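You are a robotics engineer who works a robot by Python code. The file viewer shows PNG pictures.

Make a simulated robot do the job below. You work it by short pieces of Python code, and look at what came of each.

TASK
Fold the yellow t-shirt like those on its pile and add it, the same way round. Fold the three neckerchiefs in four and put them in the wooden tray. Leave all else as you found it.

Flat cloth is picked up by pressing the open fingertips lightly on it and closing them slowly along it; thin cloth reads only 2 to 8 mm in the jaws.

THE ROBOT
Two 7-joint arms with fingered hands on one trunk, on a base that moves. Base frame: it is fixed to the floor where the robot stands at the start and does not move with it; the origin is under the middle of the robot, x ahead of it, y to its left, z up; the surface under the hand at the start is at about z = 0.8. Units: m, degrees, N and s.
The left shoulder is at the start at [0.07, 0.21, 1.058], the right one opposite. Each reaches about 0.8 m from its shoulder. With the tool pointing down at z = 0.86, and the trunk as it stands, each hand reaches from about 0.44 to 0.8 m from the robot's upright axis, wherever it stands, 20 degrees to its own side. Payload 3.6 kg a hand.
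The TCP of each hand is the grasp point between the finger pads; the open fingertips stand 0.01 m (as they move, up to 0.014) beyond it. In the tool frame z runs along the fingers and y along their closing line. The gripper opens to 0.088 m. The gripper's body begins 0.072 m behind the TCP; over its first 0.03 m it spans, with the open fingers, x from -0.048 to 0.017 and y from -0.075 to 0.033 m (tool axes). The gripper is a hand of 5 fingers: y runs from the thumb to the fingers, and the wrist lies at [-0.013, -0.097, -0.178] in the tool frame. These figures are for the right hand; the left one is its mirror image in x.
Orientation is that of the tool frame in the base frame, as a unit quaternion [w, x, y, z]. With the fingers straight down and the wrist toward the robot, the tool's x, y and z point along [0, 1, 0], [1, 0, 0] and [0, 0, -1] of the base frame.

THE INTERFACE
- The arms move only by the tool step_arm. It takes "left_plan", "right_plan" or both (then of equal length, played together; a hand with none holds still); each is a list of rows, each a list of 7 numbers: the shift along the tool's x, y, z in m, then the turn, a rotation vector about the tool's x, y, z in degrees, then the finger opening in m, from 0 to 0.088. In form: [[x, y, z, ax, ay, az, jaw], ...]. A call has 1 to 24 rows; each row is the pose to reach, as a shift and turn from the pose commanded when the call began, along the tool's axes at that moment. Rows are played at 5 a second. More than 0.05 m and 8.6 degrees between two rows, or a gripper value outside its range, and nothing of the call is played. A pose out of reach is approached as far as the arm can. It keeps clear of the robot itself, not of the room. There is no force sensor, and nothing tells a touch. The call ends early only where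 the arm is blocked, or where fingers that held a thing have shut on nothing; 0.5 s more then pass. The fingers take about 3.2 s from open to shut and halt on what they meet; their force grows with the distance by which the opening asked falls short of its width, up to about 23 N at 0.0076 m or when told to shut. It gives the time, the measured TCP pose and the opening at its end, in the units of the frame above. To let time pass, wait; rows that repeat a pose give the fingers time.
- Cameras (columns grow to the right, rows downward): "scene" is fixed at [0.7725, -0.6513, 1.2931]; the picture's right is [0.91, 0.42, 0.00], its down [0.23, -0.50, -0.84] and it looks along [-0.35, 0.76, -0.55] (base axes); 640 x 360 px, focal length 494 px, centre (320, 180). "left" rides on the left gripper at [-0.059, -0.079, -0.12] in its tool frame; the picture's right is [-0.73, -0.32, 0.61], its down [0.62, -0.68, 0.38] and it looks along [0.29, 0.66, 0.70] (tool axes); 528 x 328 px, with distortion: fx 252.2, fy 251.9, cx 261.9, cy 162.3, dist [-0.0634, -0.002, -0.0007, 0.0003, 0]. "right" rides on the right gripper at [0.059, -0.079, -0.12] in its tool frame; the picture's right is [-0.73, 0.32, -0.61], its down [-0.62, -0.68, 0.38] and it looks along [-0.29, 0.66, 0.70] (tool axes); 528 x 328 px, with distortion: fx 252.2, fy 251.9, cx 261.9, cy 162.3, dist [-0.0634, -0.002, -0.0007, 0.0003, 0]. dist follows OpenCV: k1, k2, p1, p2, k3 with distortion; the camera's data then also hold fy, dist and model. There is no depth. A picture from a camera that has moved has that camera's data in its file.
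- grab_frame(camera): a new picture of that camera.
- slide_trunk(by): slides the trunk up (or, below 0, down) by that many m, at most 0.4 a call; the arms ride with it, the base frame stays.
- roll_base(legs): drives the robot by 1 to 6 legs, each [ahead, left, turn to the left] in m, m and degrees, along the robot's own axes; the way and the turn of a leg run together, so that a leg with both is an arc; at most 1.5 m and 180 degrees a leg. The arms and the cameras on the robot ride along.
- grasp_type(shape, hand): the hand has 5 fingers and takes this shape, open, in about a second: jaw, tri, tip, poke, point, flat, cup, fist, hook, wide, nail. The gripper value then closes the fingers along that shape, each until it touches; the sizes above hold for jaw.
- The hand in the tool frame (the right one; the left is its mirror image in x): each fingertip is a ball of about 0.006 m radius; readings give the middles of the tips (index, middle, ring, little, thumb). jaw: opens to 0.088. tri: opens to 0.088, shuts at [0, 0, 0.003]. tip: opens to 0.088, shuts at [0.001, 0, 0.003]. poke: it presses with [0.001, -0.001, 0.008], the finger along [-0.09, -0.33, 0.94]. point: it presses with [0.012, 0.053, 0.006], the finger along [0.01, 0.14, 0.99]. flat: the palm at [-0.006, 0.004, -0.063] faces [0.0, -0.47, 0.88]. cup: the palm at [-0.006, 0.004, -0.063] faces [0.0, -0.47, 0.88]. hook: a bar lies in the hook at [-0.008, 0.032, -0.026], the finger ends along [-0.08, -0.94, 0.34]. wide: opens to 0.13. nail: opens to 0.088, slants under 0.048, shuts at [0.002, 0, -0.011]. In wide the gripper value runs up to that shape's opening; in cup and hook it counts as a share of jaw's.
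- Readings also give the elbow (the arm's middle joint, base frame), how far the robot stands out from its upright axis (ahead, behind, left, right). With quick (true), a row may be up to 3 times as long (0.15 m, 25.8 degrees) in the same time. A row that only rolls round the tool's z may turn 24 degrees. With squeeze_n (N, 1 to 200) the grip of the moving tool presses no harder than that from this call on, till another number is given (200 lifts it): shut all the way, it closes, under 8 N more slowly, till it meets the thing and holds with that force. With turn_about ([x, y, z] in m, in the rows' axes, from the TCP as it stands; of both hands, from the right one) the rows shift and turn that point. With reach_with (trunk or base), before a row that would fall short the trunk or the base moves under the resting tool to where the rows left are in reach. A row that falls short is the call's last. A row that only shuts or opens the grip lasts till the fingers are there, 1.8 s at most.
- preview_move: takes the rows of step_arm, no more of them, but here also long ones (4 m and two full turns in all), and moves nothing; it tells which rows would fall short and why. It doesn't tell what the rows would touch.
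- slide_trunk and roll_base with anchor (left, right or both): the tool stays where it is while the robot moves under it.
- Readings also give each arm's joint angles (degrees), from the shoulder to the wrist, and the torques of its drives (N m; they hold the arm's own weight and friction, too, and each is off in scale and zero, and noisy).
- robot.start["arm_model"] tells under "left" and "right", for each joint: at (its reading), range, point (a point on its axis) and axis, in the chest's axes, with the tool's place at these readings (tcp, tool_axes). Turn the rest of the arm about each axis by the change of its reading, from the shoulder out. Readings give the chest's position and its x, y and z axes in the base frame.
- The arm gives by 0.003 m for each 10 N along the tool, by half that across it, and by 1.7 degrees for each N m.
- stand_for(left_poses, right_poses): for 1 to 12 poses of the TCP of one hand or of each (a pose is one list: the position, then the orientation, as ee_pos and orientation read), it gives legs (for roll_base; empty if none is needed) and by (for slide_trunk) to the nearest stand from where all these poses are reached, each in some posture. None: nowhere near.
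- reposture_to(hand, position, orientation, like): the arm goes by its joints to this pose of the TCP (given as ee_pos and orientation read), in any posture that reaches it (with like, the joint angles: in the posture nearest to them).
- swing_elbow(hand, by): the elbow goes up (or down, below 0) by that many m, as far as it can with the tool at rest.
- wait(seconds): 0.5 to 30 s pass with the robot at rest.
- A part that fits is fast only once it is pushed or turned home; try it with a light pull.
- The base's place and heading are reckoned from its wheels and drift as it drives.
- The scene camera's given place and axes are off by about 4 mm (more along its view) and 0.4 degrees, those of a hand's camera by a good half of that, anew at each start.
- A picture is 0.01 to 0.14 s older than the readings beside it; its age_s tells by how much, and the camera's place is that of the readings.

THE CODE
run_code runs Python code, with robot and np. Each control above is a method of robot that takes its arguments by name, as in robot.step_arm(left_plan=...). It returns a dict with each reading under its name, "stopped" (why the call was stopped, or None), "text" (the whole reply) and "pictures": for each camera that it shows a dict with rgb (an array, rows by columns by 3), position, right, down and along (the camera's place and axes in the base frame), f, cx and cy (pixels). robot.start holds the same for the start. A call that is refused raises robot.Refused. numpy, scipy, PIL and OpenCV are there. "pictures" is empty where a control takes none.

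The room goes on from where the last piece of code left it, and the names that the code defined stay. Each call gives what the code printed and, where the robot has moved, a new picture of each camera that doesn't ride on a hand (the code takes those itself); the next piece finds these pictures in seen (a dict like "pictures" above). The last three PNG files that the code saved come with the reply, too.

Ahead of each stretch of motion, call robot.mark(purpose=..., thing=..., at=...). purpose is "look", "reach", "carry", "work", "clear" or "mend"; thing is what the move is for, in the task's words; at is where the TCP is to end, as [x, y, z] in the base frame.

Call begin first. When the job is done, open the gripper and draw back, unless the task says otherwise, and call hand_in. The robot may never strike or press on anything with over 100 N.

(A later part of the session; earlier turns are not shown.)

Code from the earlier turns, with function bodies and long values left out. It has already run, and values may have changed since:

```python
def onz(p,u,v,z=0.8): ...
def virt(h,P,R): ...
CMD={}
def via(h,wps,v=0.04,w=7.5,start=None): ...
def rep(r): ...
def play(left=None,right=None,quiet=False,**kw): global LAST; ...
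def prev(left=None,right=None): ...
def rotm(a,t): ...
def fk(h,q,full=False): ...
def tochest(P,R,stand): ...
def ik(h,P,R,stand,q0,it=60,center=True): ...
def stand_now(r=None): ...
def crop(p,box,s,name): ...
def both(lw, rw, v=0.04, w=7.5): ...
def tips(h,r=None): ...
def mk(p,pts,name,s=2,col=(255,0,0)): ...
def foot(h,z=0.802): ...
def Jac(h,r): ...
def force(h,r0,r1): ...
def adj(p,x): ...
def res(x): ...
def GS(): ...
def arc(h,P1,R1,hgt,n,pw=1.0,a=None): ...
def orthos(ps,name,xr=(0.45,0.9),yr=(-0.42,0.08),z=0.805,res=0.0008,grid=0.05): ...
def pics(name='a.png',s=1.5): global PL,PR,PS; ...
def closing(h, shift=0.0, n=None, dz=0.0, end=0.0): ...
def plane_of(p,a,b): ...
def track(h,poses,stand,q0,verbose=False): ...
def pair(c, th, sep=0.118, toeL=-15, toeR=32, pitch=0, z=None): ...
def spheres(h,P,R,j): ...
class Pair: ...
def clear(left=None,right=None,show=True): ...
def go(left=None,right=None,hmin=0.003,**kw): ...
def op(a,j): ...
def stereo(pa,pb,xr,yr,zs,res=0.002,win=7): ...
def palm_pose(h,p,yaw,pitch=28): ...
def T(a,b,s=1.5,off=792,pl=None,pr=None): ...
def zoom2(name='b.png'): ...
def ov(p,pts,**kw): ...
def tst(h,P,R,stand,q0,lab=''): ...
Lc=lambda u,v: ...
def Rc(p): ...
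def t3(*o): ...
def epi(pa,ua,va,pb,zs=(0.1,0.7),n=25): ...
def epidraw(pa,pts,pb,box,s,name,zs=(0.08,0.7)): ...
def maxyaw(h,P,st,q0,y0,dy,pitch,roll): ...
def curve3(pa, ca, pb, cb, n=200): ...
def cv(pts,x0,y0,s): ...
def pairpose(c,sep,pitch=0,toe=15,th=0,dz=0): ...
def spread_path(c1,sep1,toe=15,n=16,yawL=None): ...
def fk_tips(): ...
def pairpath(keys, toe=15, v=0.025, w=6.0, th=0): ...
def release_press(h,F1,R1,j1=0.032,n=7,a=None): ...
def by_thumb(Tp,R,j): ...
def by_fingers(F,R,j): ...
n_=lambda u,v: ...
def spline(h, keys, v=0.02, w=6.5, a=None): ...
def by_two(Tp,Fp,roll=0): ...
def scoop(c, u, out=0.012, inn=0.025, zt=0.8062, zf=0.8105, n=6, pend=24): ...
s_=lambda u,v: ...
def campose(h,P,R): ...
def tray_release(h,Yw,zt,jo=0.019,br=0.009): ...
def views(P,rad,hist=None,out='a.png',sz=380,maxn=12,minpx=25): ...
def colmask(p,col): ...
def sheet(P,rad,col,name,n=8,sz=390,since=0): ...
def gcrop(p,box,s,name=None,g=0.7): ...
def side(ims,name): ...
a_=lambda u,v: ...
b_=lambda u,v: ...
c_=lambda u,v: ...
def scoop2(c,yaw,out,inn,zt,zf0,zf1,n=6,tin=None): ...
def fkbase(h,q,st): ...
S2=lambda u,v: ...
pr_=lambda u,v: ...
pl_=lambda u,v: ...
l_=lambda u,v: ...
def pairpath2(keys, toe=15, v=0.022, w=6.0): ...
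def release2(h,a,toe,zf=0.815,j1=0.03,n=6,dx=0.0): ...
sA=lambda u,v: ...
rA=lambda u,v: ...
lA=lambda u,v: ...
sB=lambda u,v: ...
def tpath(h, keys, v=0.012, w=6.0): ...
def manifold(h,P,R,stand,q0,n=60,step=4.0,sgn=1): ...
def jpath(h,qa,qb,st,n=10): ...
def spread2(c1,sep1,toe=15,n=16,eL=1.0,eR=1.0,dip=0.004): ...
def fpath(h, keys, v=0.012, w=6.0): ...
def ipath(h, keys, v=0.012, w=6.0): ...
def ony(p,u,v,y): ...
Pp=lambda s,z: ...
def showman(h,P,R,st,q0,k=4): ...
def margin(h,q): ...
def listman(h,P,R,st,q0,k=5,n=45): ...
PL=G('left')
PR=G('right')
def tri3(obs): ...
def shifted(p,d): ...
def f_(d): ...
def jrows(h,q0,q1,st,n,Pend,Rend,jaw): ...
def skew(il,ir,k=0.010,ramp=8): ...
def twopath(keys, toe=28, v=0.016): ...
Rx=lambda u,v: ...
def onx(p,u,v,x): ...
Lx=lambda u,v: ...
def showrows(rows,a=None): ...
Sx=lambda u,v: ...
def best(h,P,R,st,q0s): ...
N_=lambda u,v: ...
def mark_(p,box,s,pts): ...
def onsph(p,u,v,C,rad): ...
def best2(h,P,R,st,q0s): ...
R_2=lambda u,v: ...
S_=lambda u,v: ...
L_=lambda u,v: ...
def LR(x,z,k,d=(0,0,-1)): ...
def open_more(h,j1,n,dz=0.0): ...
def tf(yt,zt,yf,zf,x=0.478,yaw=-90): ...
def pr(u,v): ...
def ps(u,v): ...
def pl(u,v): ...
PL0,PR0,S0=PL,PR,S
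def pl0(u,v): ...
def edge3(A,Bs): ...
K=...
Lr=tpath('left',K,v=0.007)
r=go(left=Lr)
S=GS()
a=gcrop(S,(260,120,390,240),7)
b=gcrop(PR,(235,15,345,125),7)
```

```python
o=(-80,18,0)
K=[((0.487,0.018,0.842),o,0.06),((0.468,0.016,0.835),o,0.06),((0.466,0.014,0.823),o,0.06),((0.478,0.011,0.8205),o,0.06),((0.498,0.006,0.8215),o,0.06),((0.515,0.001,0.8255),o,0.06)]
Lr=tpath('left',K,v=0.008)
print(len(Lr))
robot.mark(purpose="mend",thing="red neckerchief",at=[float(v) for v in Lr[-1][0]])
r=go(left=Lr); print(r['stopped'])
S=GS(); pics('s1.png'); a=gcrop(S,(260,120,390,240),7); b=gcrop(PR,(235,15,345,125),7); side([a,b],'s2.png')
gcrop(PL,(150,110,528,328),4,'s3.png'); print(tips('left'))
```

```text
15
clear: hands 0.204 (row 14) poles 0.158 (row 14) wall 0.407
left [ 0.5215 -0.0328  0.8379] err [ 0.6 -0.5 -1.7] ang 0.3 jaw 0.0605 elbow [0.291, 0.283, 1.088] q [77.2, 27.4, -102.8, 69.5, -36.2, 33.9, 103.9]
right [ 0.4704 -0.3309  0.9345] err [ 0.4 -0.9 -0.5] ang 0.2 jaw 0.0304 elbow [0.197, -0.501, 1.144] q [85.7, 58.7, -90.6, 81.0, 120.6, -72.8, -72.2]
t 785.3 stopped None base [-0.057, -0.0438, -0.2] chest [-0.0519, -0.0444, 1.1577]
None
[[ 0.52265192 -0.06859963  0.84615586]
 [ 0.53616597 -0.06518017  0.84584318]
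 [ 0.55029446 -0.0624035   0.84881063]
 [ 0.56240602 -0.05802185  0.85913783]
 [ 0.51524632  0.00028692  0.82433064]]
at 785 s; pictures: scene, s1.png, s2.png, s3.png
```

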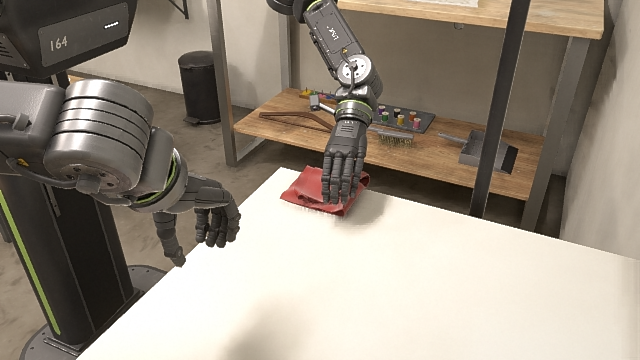

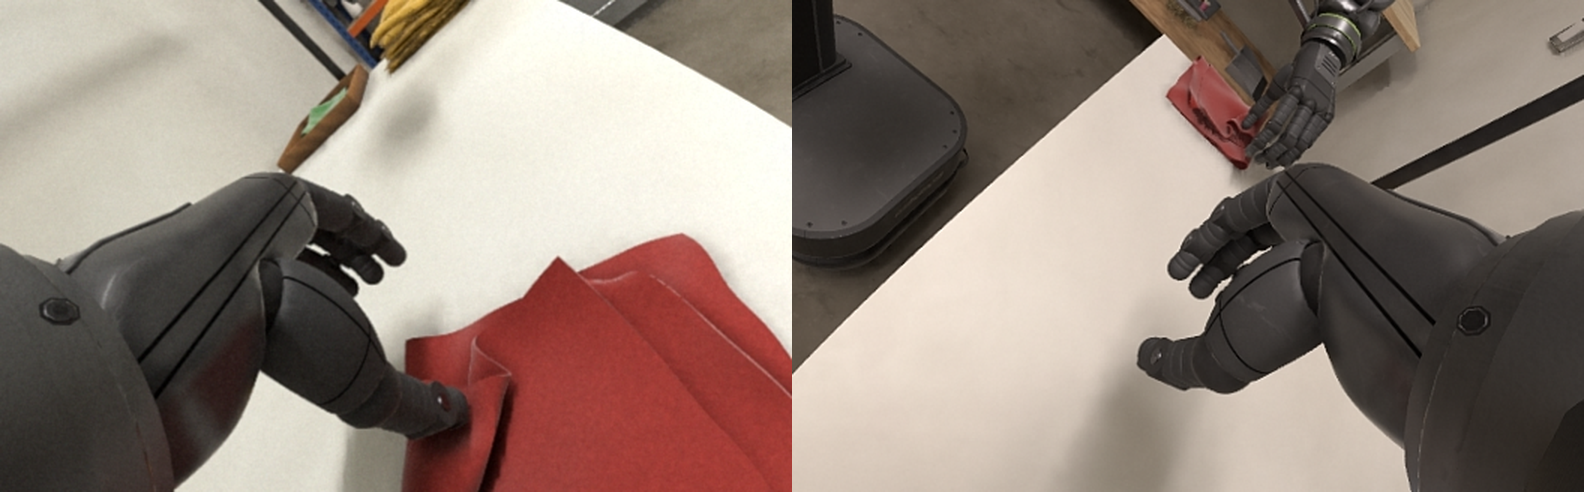

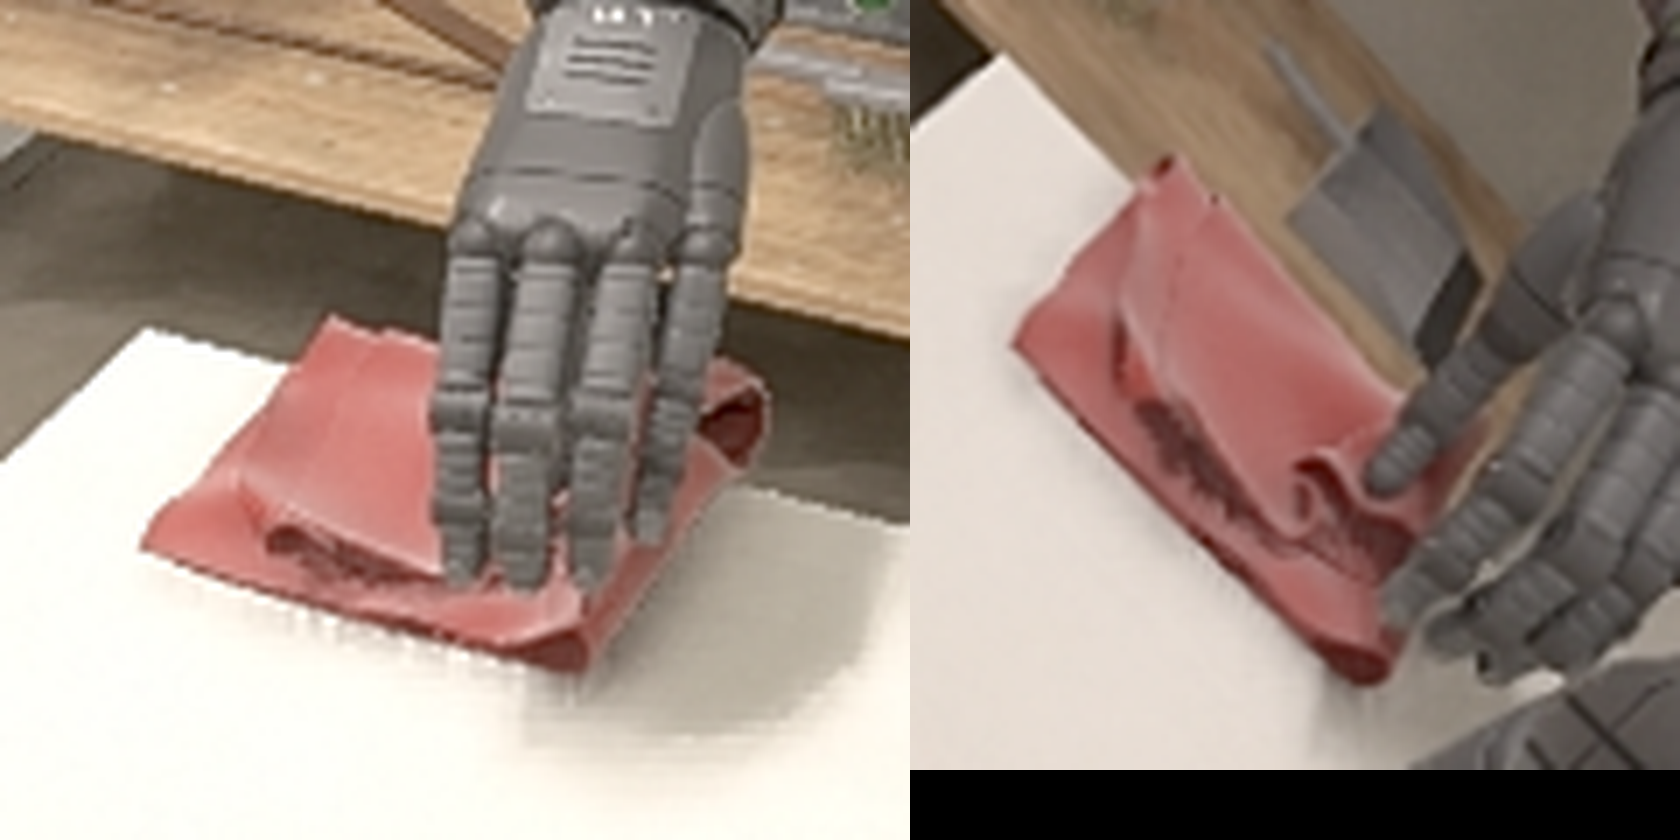

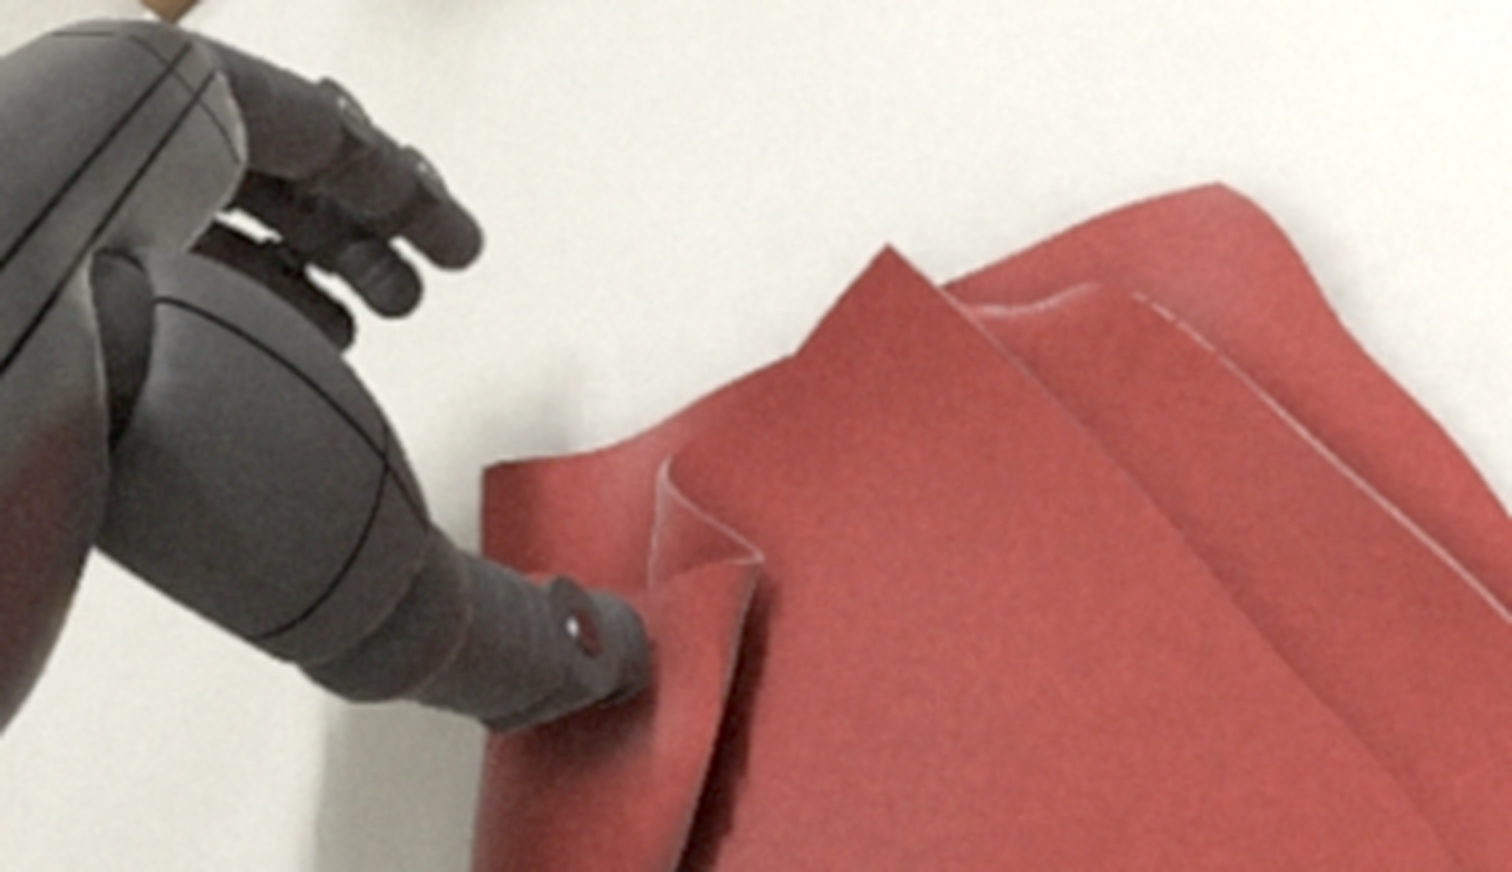

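```python
K=[((0.527,-0.002,0.8265),o,0.06),((0.540,-0.005,0.8275),o,0.06),((0.546,-0.007,0.835),o,0.06),((0.546,-0.008,0.856),o,0.06)]
Lr=tpath('left',K,v=0.007)
print(len(Lr))
robot.mark(purpose="mend",thing="red neckerchief",at=[float(v) for v in Lr[-1][0]])
r=go(left=Lr); print(r['stopped'])
S=GS(); pics('s1.png'); a=gcrop(S,(260,120,390,240),7); b=gcrop(PR,(235,15,345,125),7); side([a,b],'s2.png')
gcrop(PL,(150,110,528,328),4,'s3.png'); print(tips('left'))
```

```text
10
clear: hands 0.196 (row 9) poles 0.128 (row 5) wall 0.376
left [ 0.5524 -0.0428  0.8682] err [ 0.5 -1.5 -1.9] ang 0.4 jaw 0.0605 elbow [0.303, 0.258, 1.1] q [79.8, 22.6, -101.3, 60.8, -35.0, 39.7, 104.7]
right [ 0.4703 -0.3309  0.9345] err [ 0.3 -0.9 -0.5] ang 0.2 jaw 0.0304 elbow [0.197, -0.501, 1.144] q [85.7, 58.7, -90.6, 81.1, 120.6, -72.8, -72.2]
t 787.7 stopped None base [-0.057, -0.0438, -0.2] chest [-0.052, -0.0444, 1.1577]
None
[[ 0.55361966 -0.07859811  0.87645275]
 [ 0.56712639 -0.07514785  0.87616303]
 [ 0.58124358 -0.07233947  0.87915436]
 [ 0.59332794 -0.06793175  0.88950231]
 [ 0.54609361 -0.00972545  0.8546249 ]]
at 788 s; pictures: scene, s1.png, s2.png, s3.png
```

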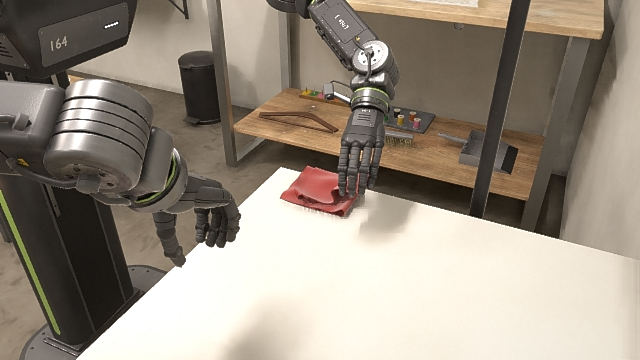

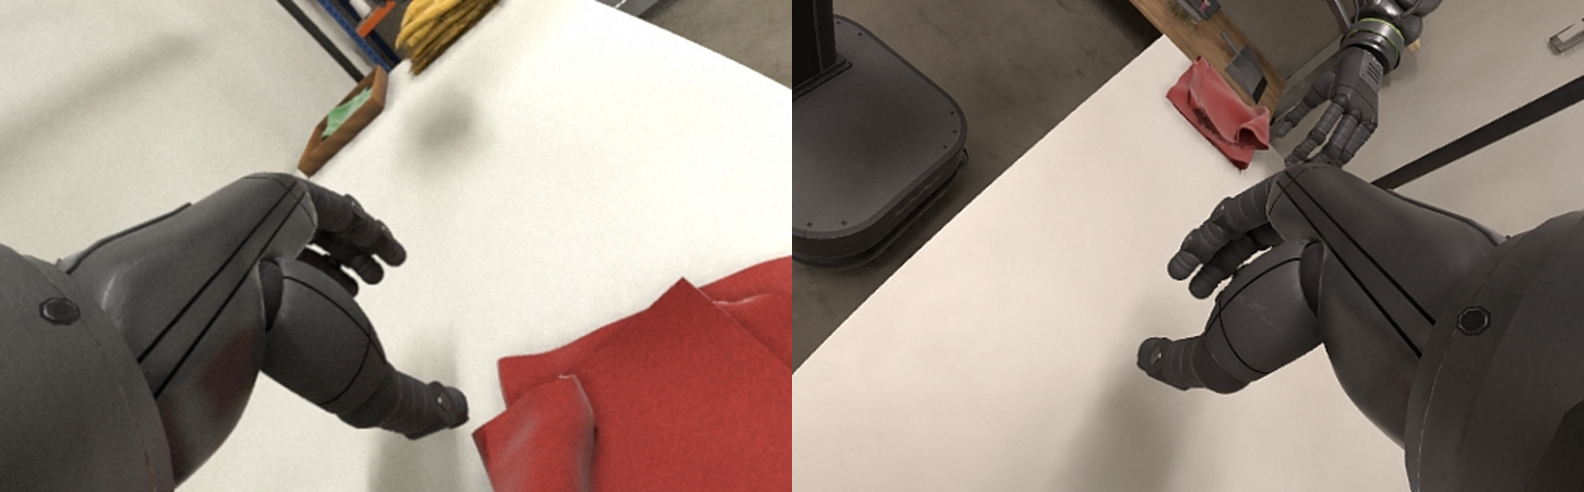

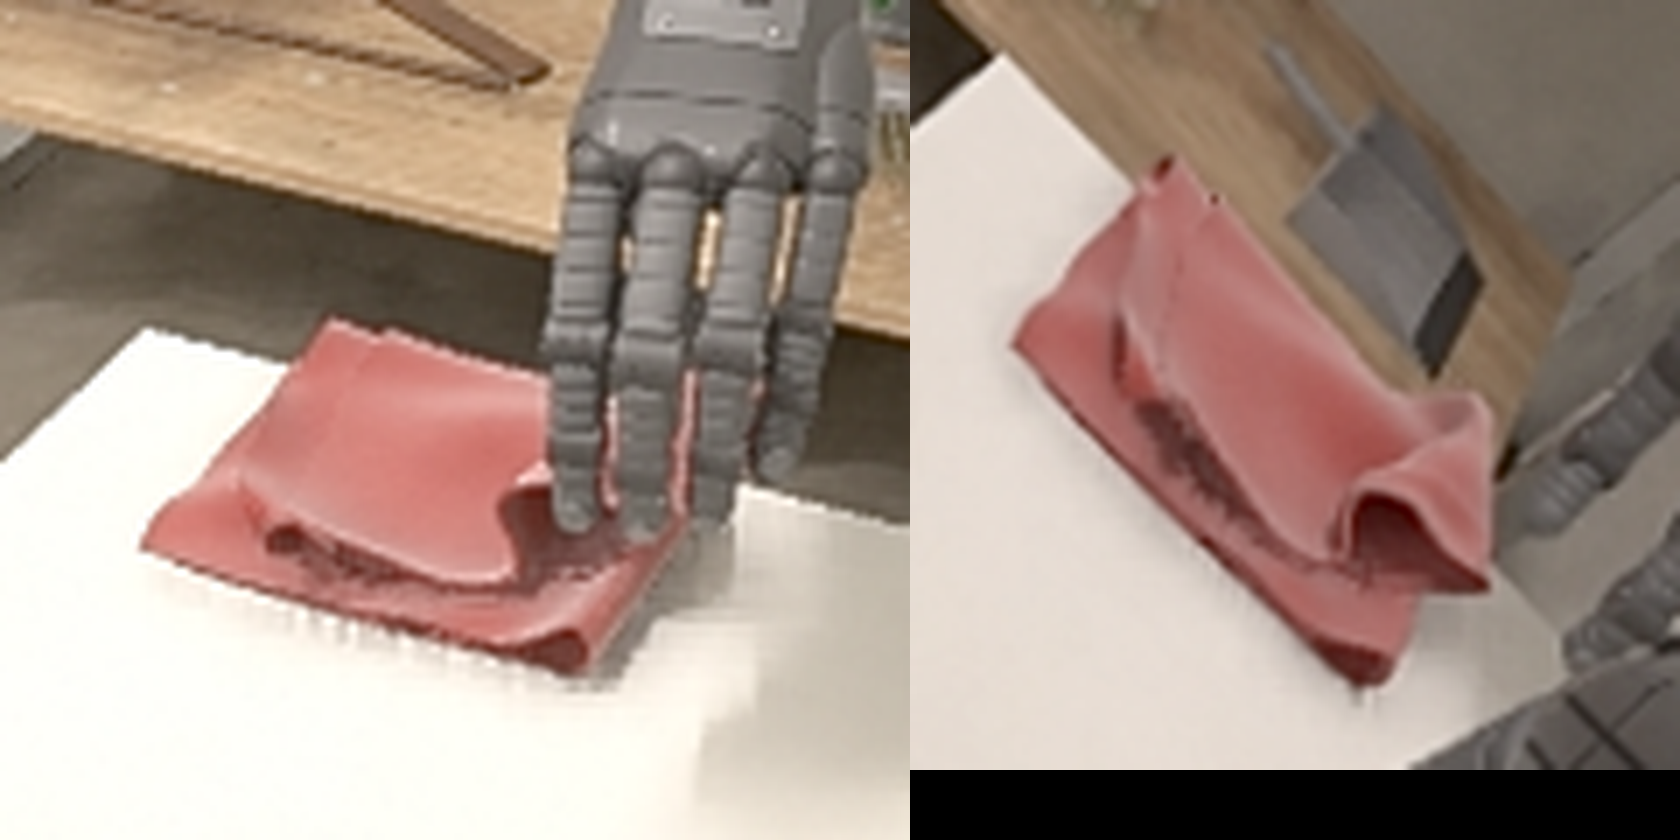

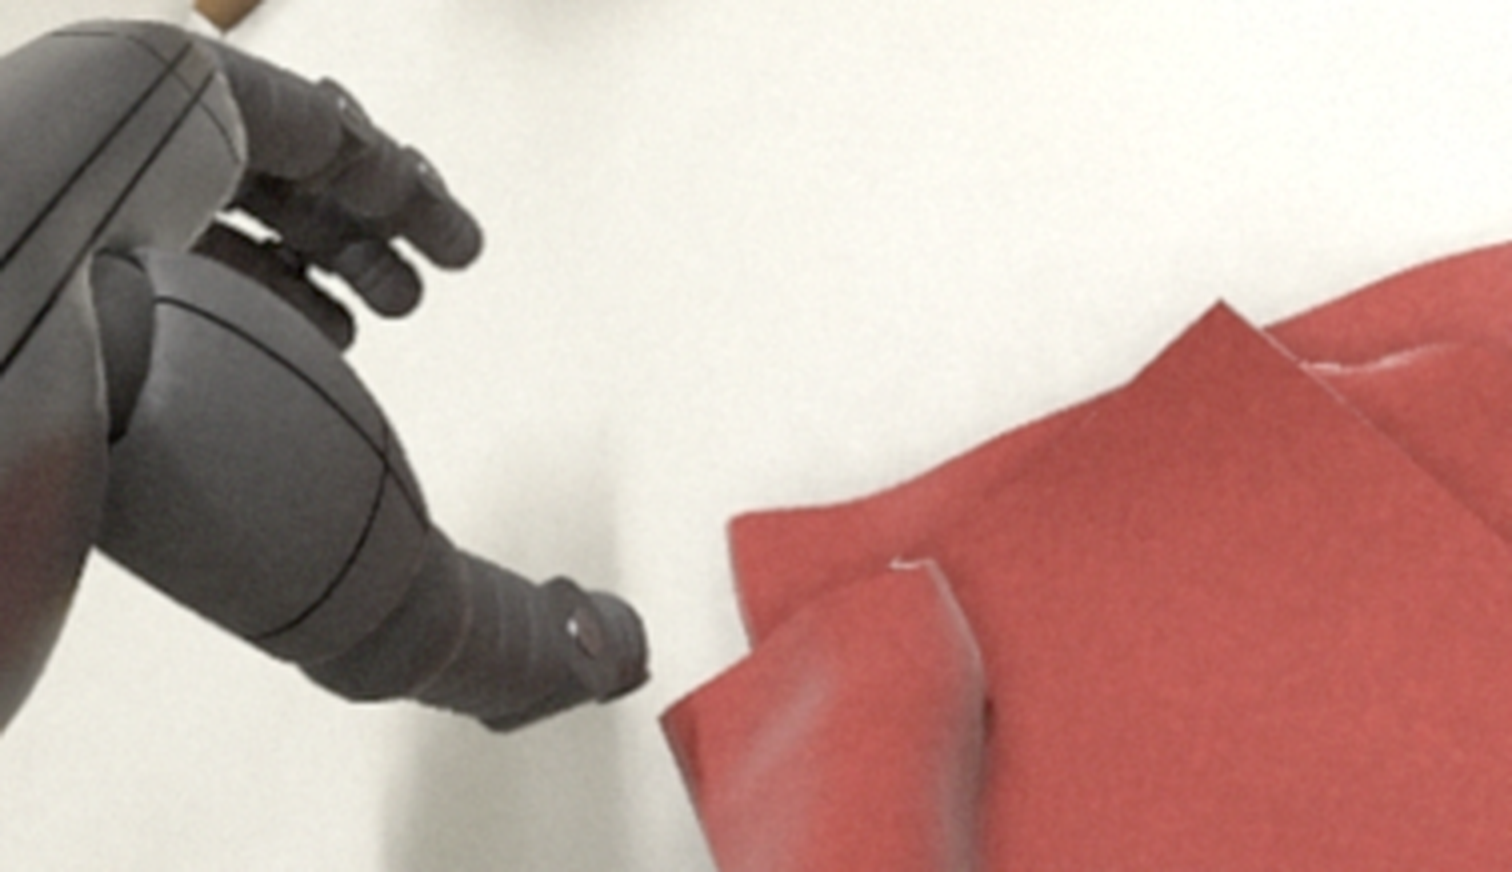

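```python
K=[((0.515,-0.014,0.862),o,0.06),((0.484,-0.020,0.848),o,0.06),((0.476,-0.021,0.828),o,0.06),((0.475,-0.021,0.8168),o,0.06),((0.470,-0.0215,0.8160),o,0.06),((0.460,-0.022,0.8160),o,0.06)]
Lr=tpath('left',K[:3],v=0.014)
sv=CMD['left']; CMD['left']=Lr[-1]
Lr2=tpath('left',K[3:],v=0.005); CMD['left']=sv
Lr=Lr+Lr2
print(len(Lr))
robot.mark(purpose="mend",thing="red neckerchief",at=[float(v) for v in Lr[-1][0]])
r=go(left=Lr); print(r['stopped'])
S=GS(); pics('s1.png'); a=gcrop(S,(260,120,390,240),7); b=gcrop(PR,(235,15,345,125),7); side([a,b],'s2.png')
gcrop(PL,(150,110,528,328),4,'s3.png'); print(tips('left'))
```

```text
15
clear: hands 0.173 (row 5) poles 0.137 (row 0) wall 0.385
left [ 0.4668 -0.0559  0.8278] err [ 0.9 -0.6 -2.3] ang 0.4 jaw 0.0605 elbow [0.287, 0.297, 1.098] q [79.5, 30.3, -109.6, 84.8, -40.2, 21.2, 111.1]
right [ 0.4704 -0.3308  0.9345] err [ 0.4 -0.8 -0.5] ang 0.2 jaw 0.0304 elbow [0.197, -0.501, 1.144] q [85.7, 58.6, -90.6, 81.0, 120.6, -72.8, -72.2]
t 791.2 stopped None base [-0.057, -0.0438, -0.2] chest [-0.0521, -0.0443, 1.1577]
None
[[ 0.46801966 -0.09169811  0.83605275]
 [ 0.48152639 -0.08824785  0.83576303]
 [ 0.49564358 -0.08543947  0.83875436]
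 [ 0.50772794 -0.08103175  0.84910231]
 [ 0.46049361 -0.02282545  0.8142249 ]]
at 791 s; pictures: scene, s1.png, s2.png, s3.png
```

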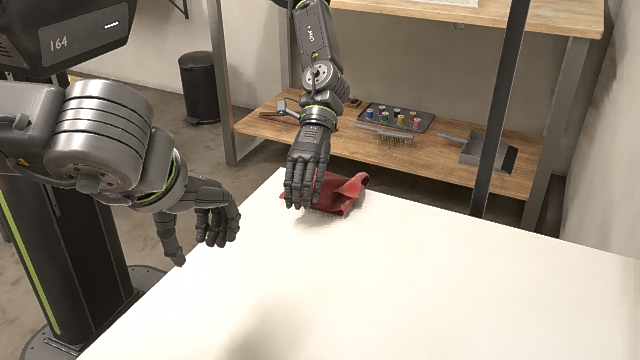

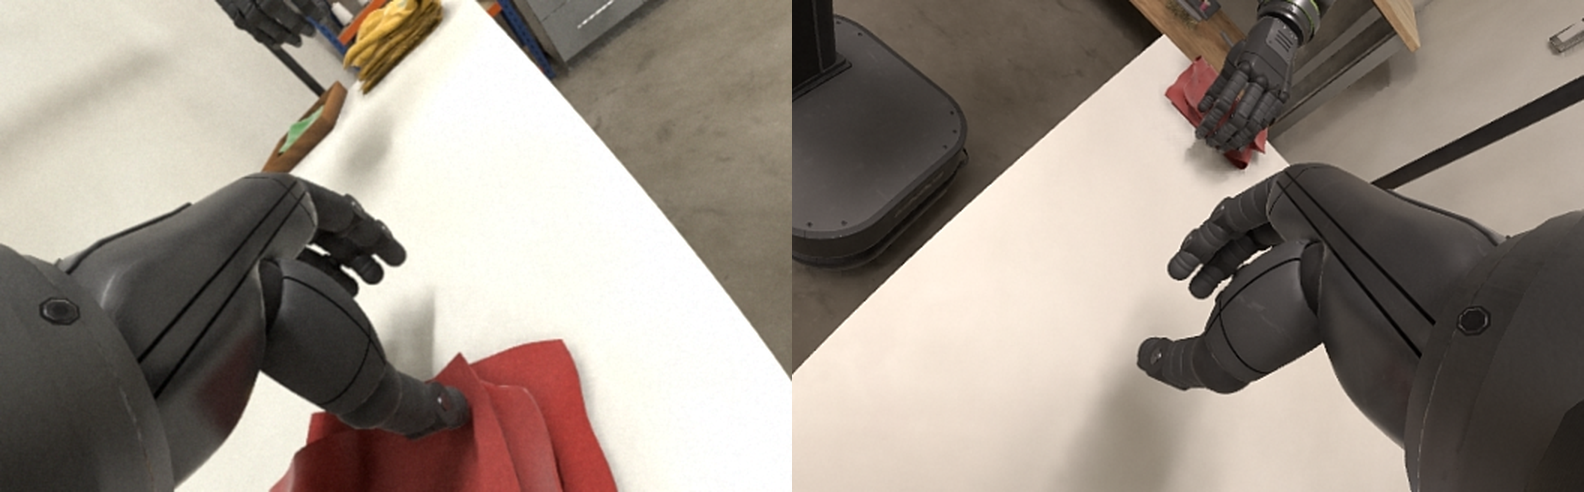

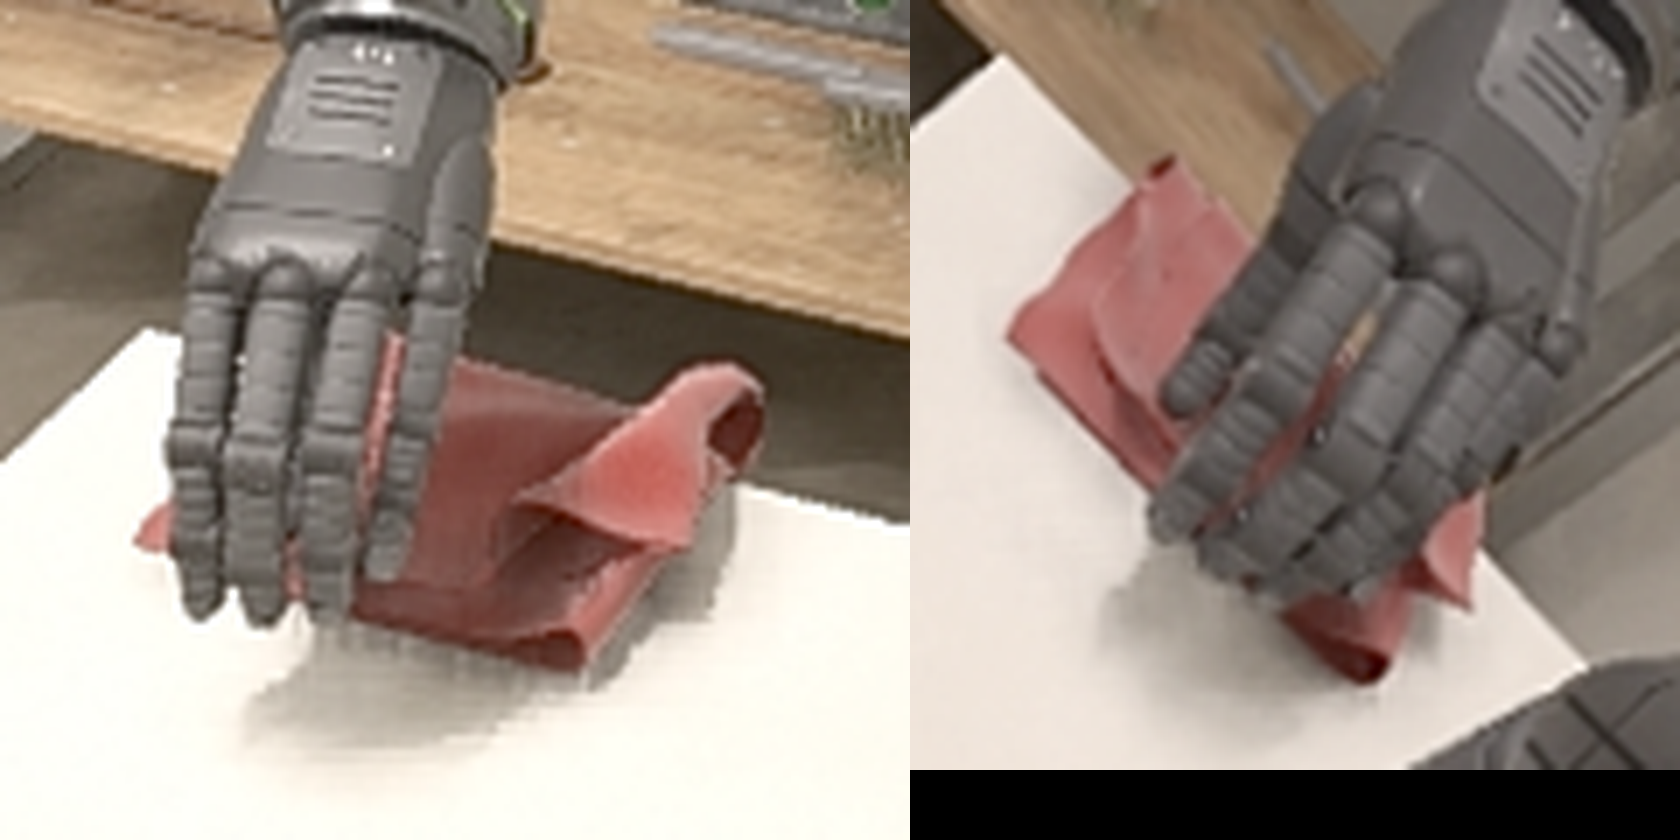

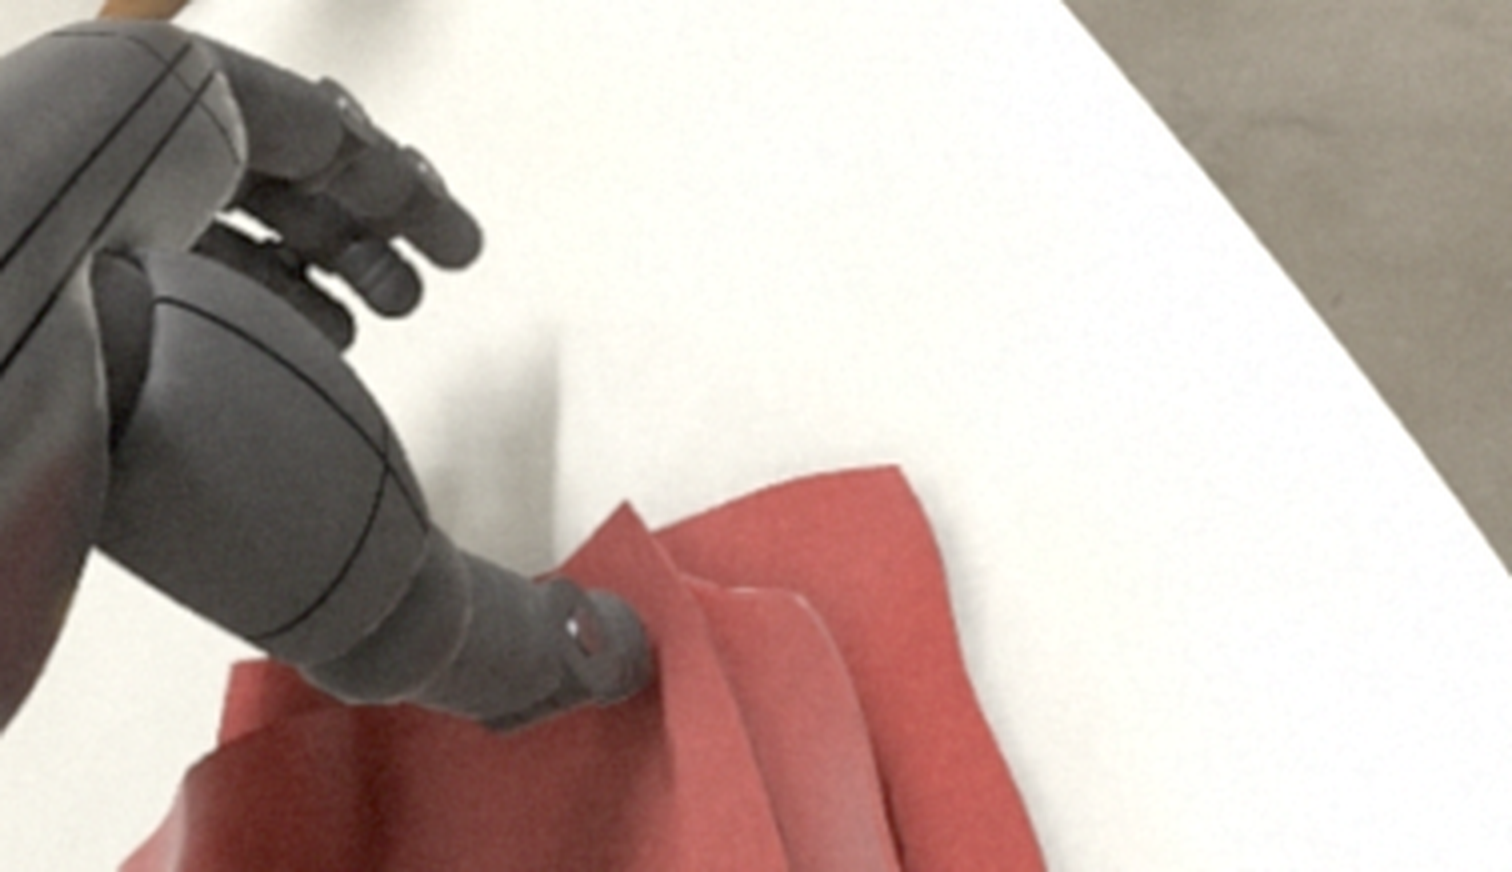

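```python
print('top corner',[np.round(onz(*pl(625,502),z),4) for z in (0.806,0.81,0.815)])
print('third',[np.round(onz(*pl(800,595),z),4) for z in (0.806,0.81,0.8126)])
print('second',[np.round(onz(*pl(898,465),z),4) for z in (0.799,0.803)])
print('far lower',[np.round(onz(*pl(232,662),z),4) for z in (0.805,0.81)])
print('far top',tri3([ps(690,545),pr(1470,605)]),'hump',tri3([ps(520,497),pl(185,775)]))
```

```text
top corner [array([ 0.459 , -0.0446,  0.806 ]), array([ 0.4565, -0.0415,  0.81  ]), array([ 0.4535, -0.0376,  0.815 ])]
third [array([ 0.4361, -0.0203,  0.806 ]), array([ 0.4345, -0.018 ,  0.81  ]), array([ 0.4335, -0.0166,  0.8126])]
second [array([ 0.4209, -0.0359,  0.799 ]), array([ 0.4199, -0.0332,  0.803 ])]
far lower [array([ 0.5546, -0.0514,  0.805 ]), array([ 0.5474, -0.0472,  0.81  ])]
far top (array([ 0.5536, -0.0109,  0.8246]), array([0.0018, 0.0018])) hump (array([ 0.5144, -0.0137,  0.8338]), array([0.0042, 0.0042]))
at 791 s; pictures: none, as the robot has not moved
```

```python
K=[((0.458,-0.022,0.8148),o,0.06),((0.446,-0.0225,0.8146),o,0.06)]
Lr=tpath('left',K,v=0.004)
print(len(Lr))
robot.mark(purpose="mend",thing="red neckerchief",at=[float(v) for v in Lr[-1][0]])
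r=go(left=Lr); print(r['stopped'])
S=GS(); pics('s1.png'); a=gcrop(S,(260,120,390,240),7); b=gcrop(PR,(235,15,345,125),7); side([a,b],'s2.png')
gcrop(PL,(150,110,528,328),4,'s3.png'); print(tips('left'))
```

```text
5
clear: hands 0.180 (row 0) poles 0.217 (row 0) wall 0.436
left [ 0.4527 -0.0563  0.827 ] err [ 0.8 -0.5 -1.7] ang 0.4 jaw 0.0612 elbow [0.285, 0.303, 1.102] q [80.7, 31.4, -111.7, 88.7, -40.9, 18.3, 112.5]
right [ 0.4703 -0.3308  0.9346] err [ 0.3 -0.8 -0.4] ang 0.2 jaw 0.0304 elbow [0.197, -0.501, 1.144] q [85.7, 58.6, -90.6, 81.0, 120.6, -72.8, -72.2]
t 792.6 stopped None base [-0.057, -0.0438, -0.2] chest [-0.0522, -0.0443, 1.1577]
None
[[ 0.45391966 -0.09209811  0.83525275]
 [ 0.46742639 -0.08864785  0.83496303]
 [ 0.48154358 -0.08583947  0.83795436]
 [ 0.49362794 -0.08143175  0.84830231]
 [ 0.44702713 -0.02163149  0.8130672 ]]
at 793 s; pictures: scene, s1.png, s2.png, s3.png
```

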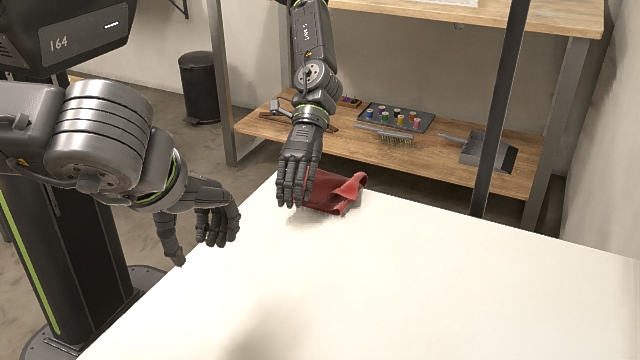

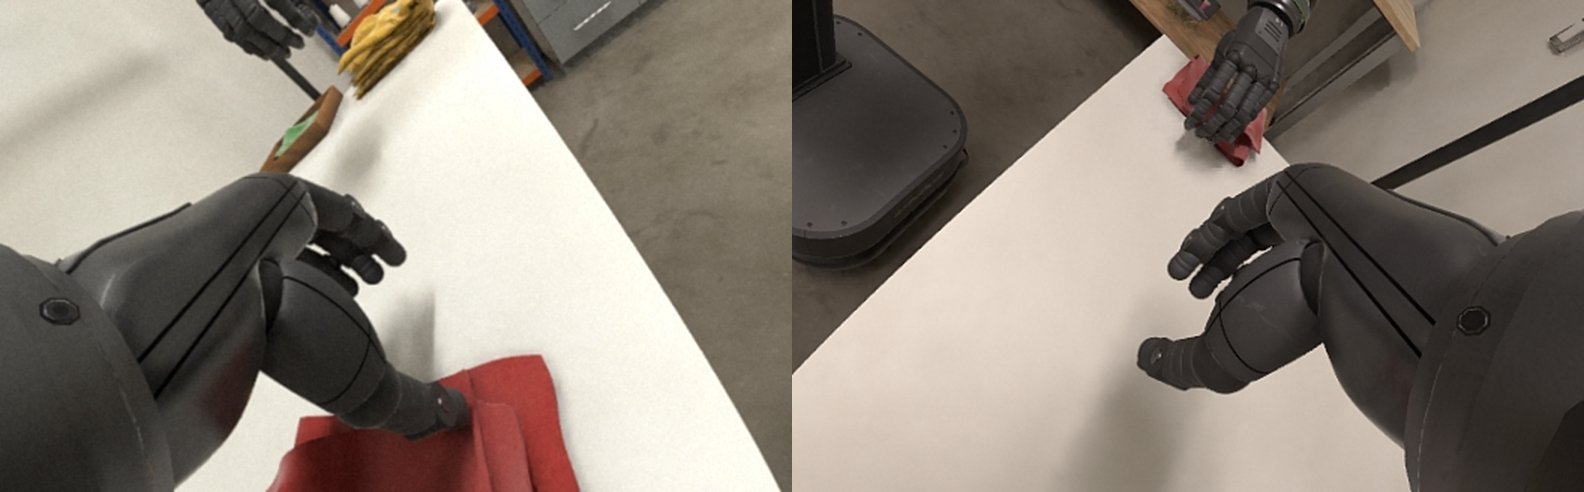

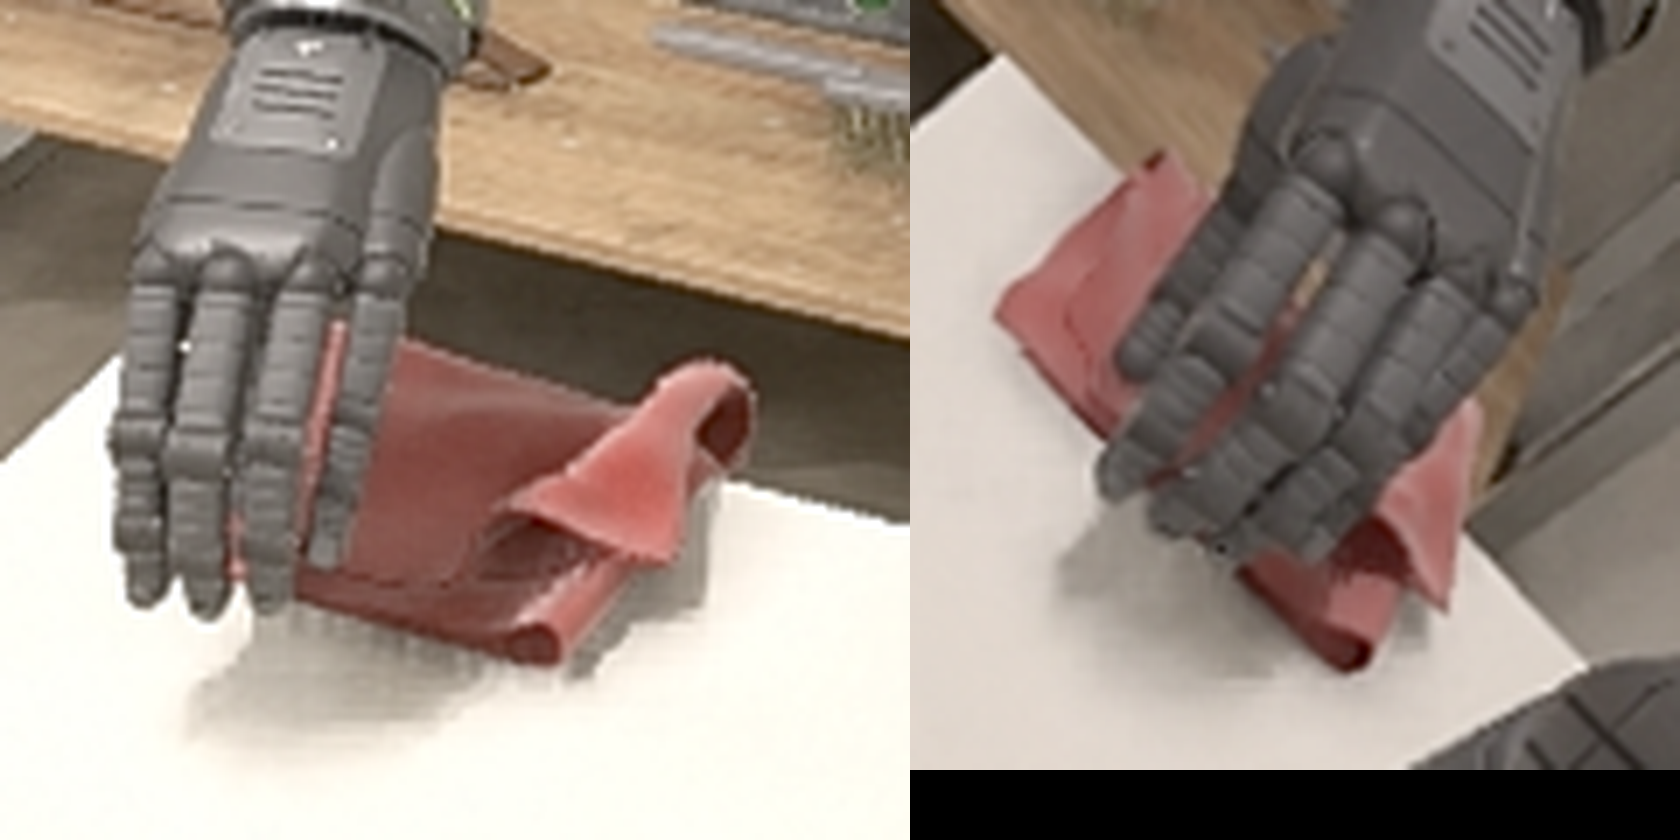

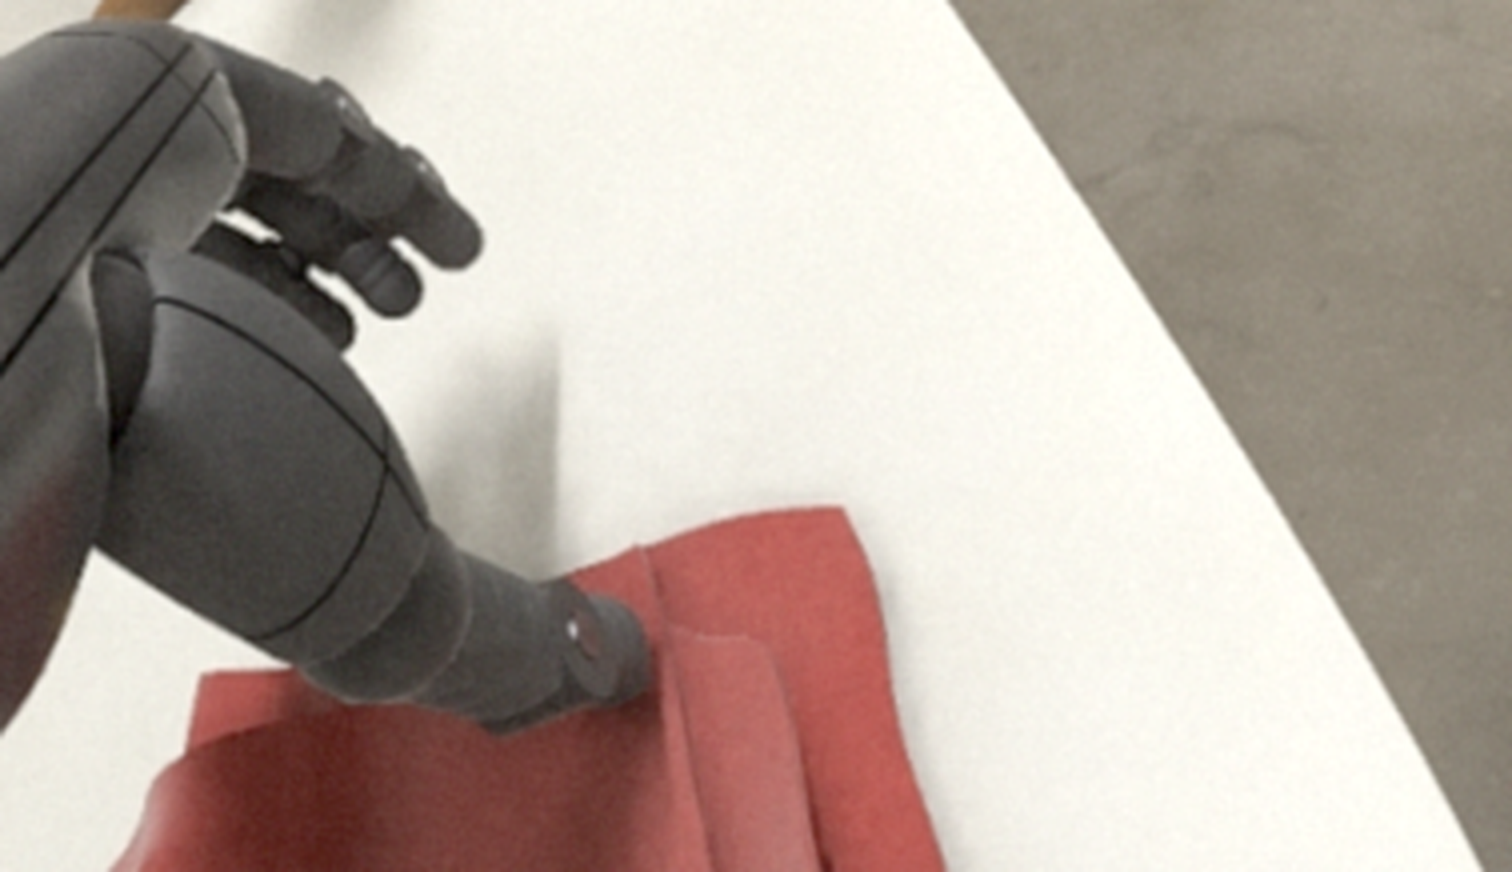

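```python
K=[((0.447,-0.022,0.828),o,0.06),((0.452,0.0,0.858),(-82,22,0),0.057),((0.468,0.07,0.868),(-87,32,0),0.052),((0.478,0.125,0.853),(-90,40,0),0.048)]
Lr=tpath('left',K,v=0.018)
print(len(Lr))
robot.mark(purpose="reach",thing="red neckerchief",at=[float(v) for v in Lr[-1][0]])
r=go(left=Lr); print(r['stopped'])
S=GS(); pics('s1.png'); a=gcrop(S,(265,145,385,235),8); b=gcrop(PR,(235,25,335,120),8); side([a,b],'s2.png')
gcrop(PL,(240,170,420,328),7,'s3.png')
```

```text
13
clear: hands 0.176 (row 1) poles 0.193 (row 11) wall 0.424
left [0.4786 0.1037 0.8743] err [ 0.6  0.1 -0.6] ang 0.3 jaw 0.0479 elbow [0.225, 0.366, 1.053] q [62.7, 45.7, -83.2, 66.2, -18.7, 65.7, 74.3]
right [ 0.4703 -0.3302  0.9347] err [ 0.3 -0.2 -0.3] ang 0.2 jaw 0.0304 elbow [0.197, -0.501, 1.144] q [85.7, 58.6, -90.6, 81.0, 120.6, -72.8, -72.2]
t 795.7 stopped None base [-0.057, -0.0438, -0.2] chest [-0.0522, -0.0435, 1.1577]
None
at 796 s; pictures: scene, s1.png, s2.png, s3.png
```

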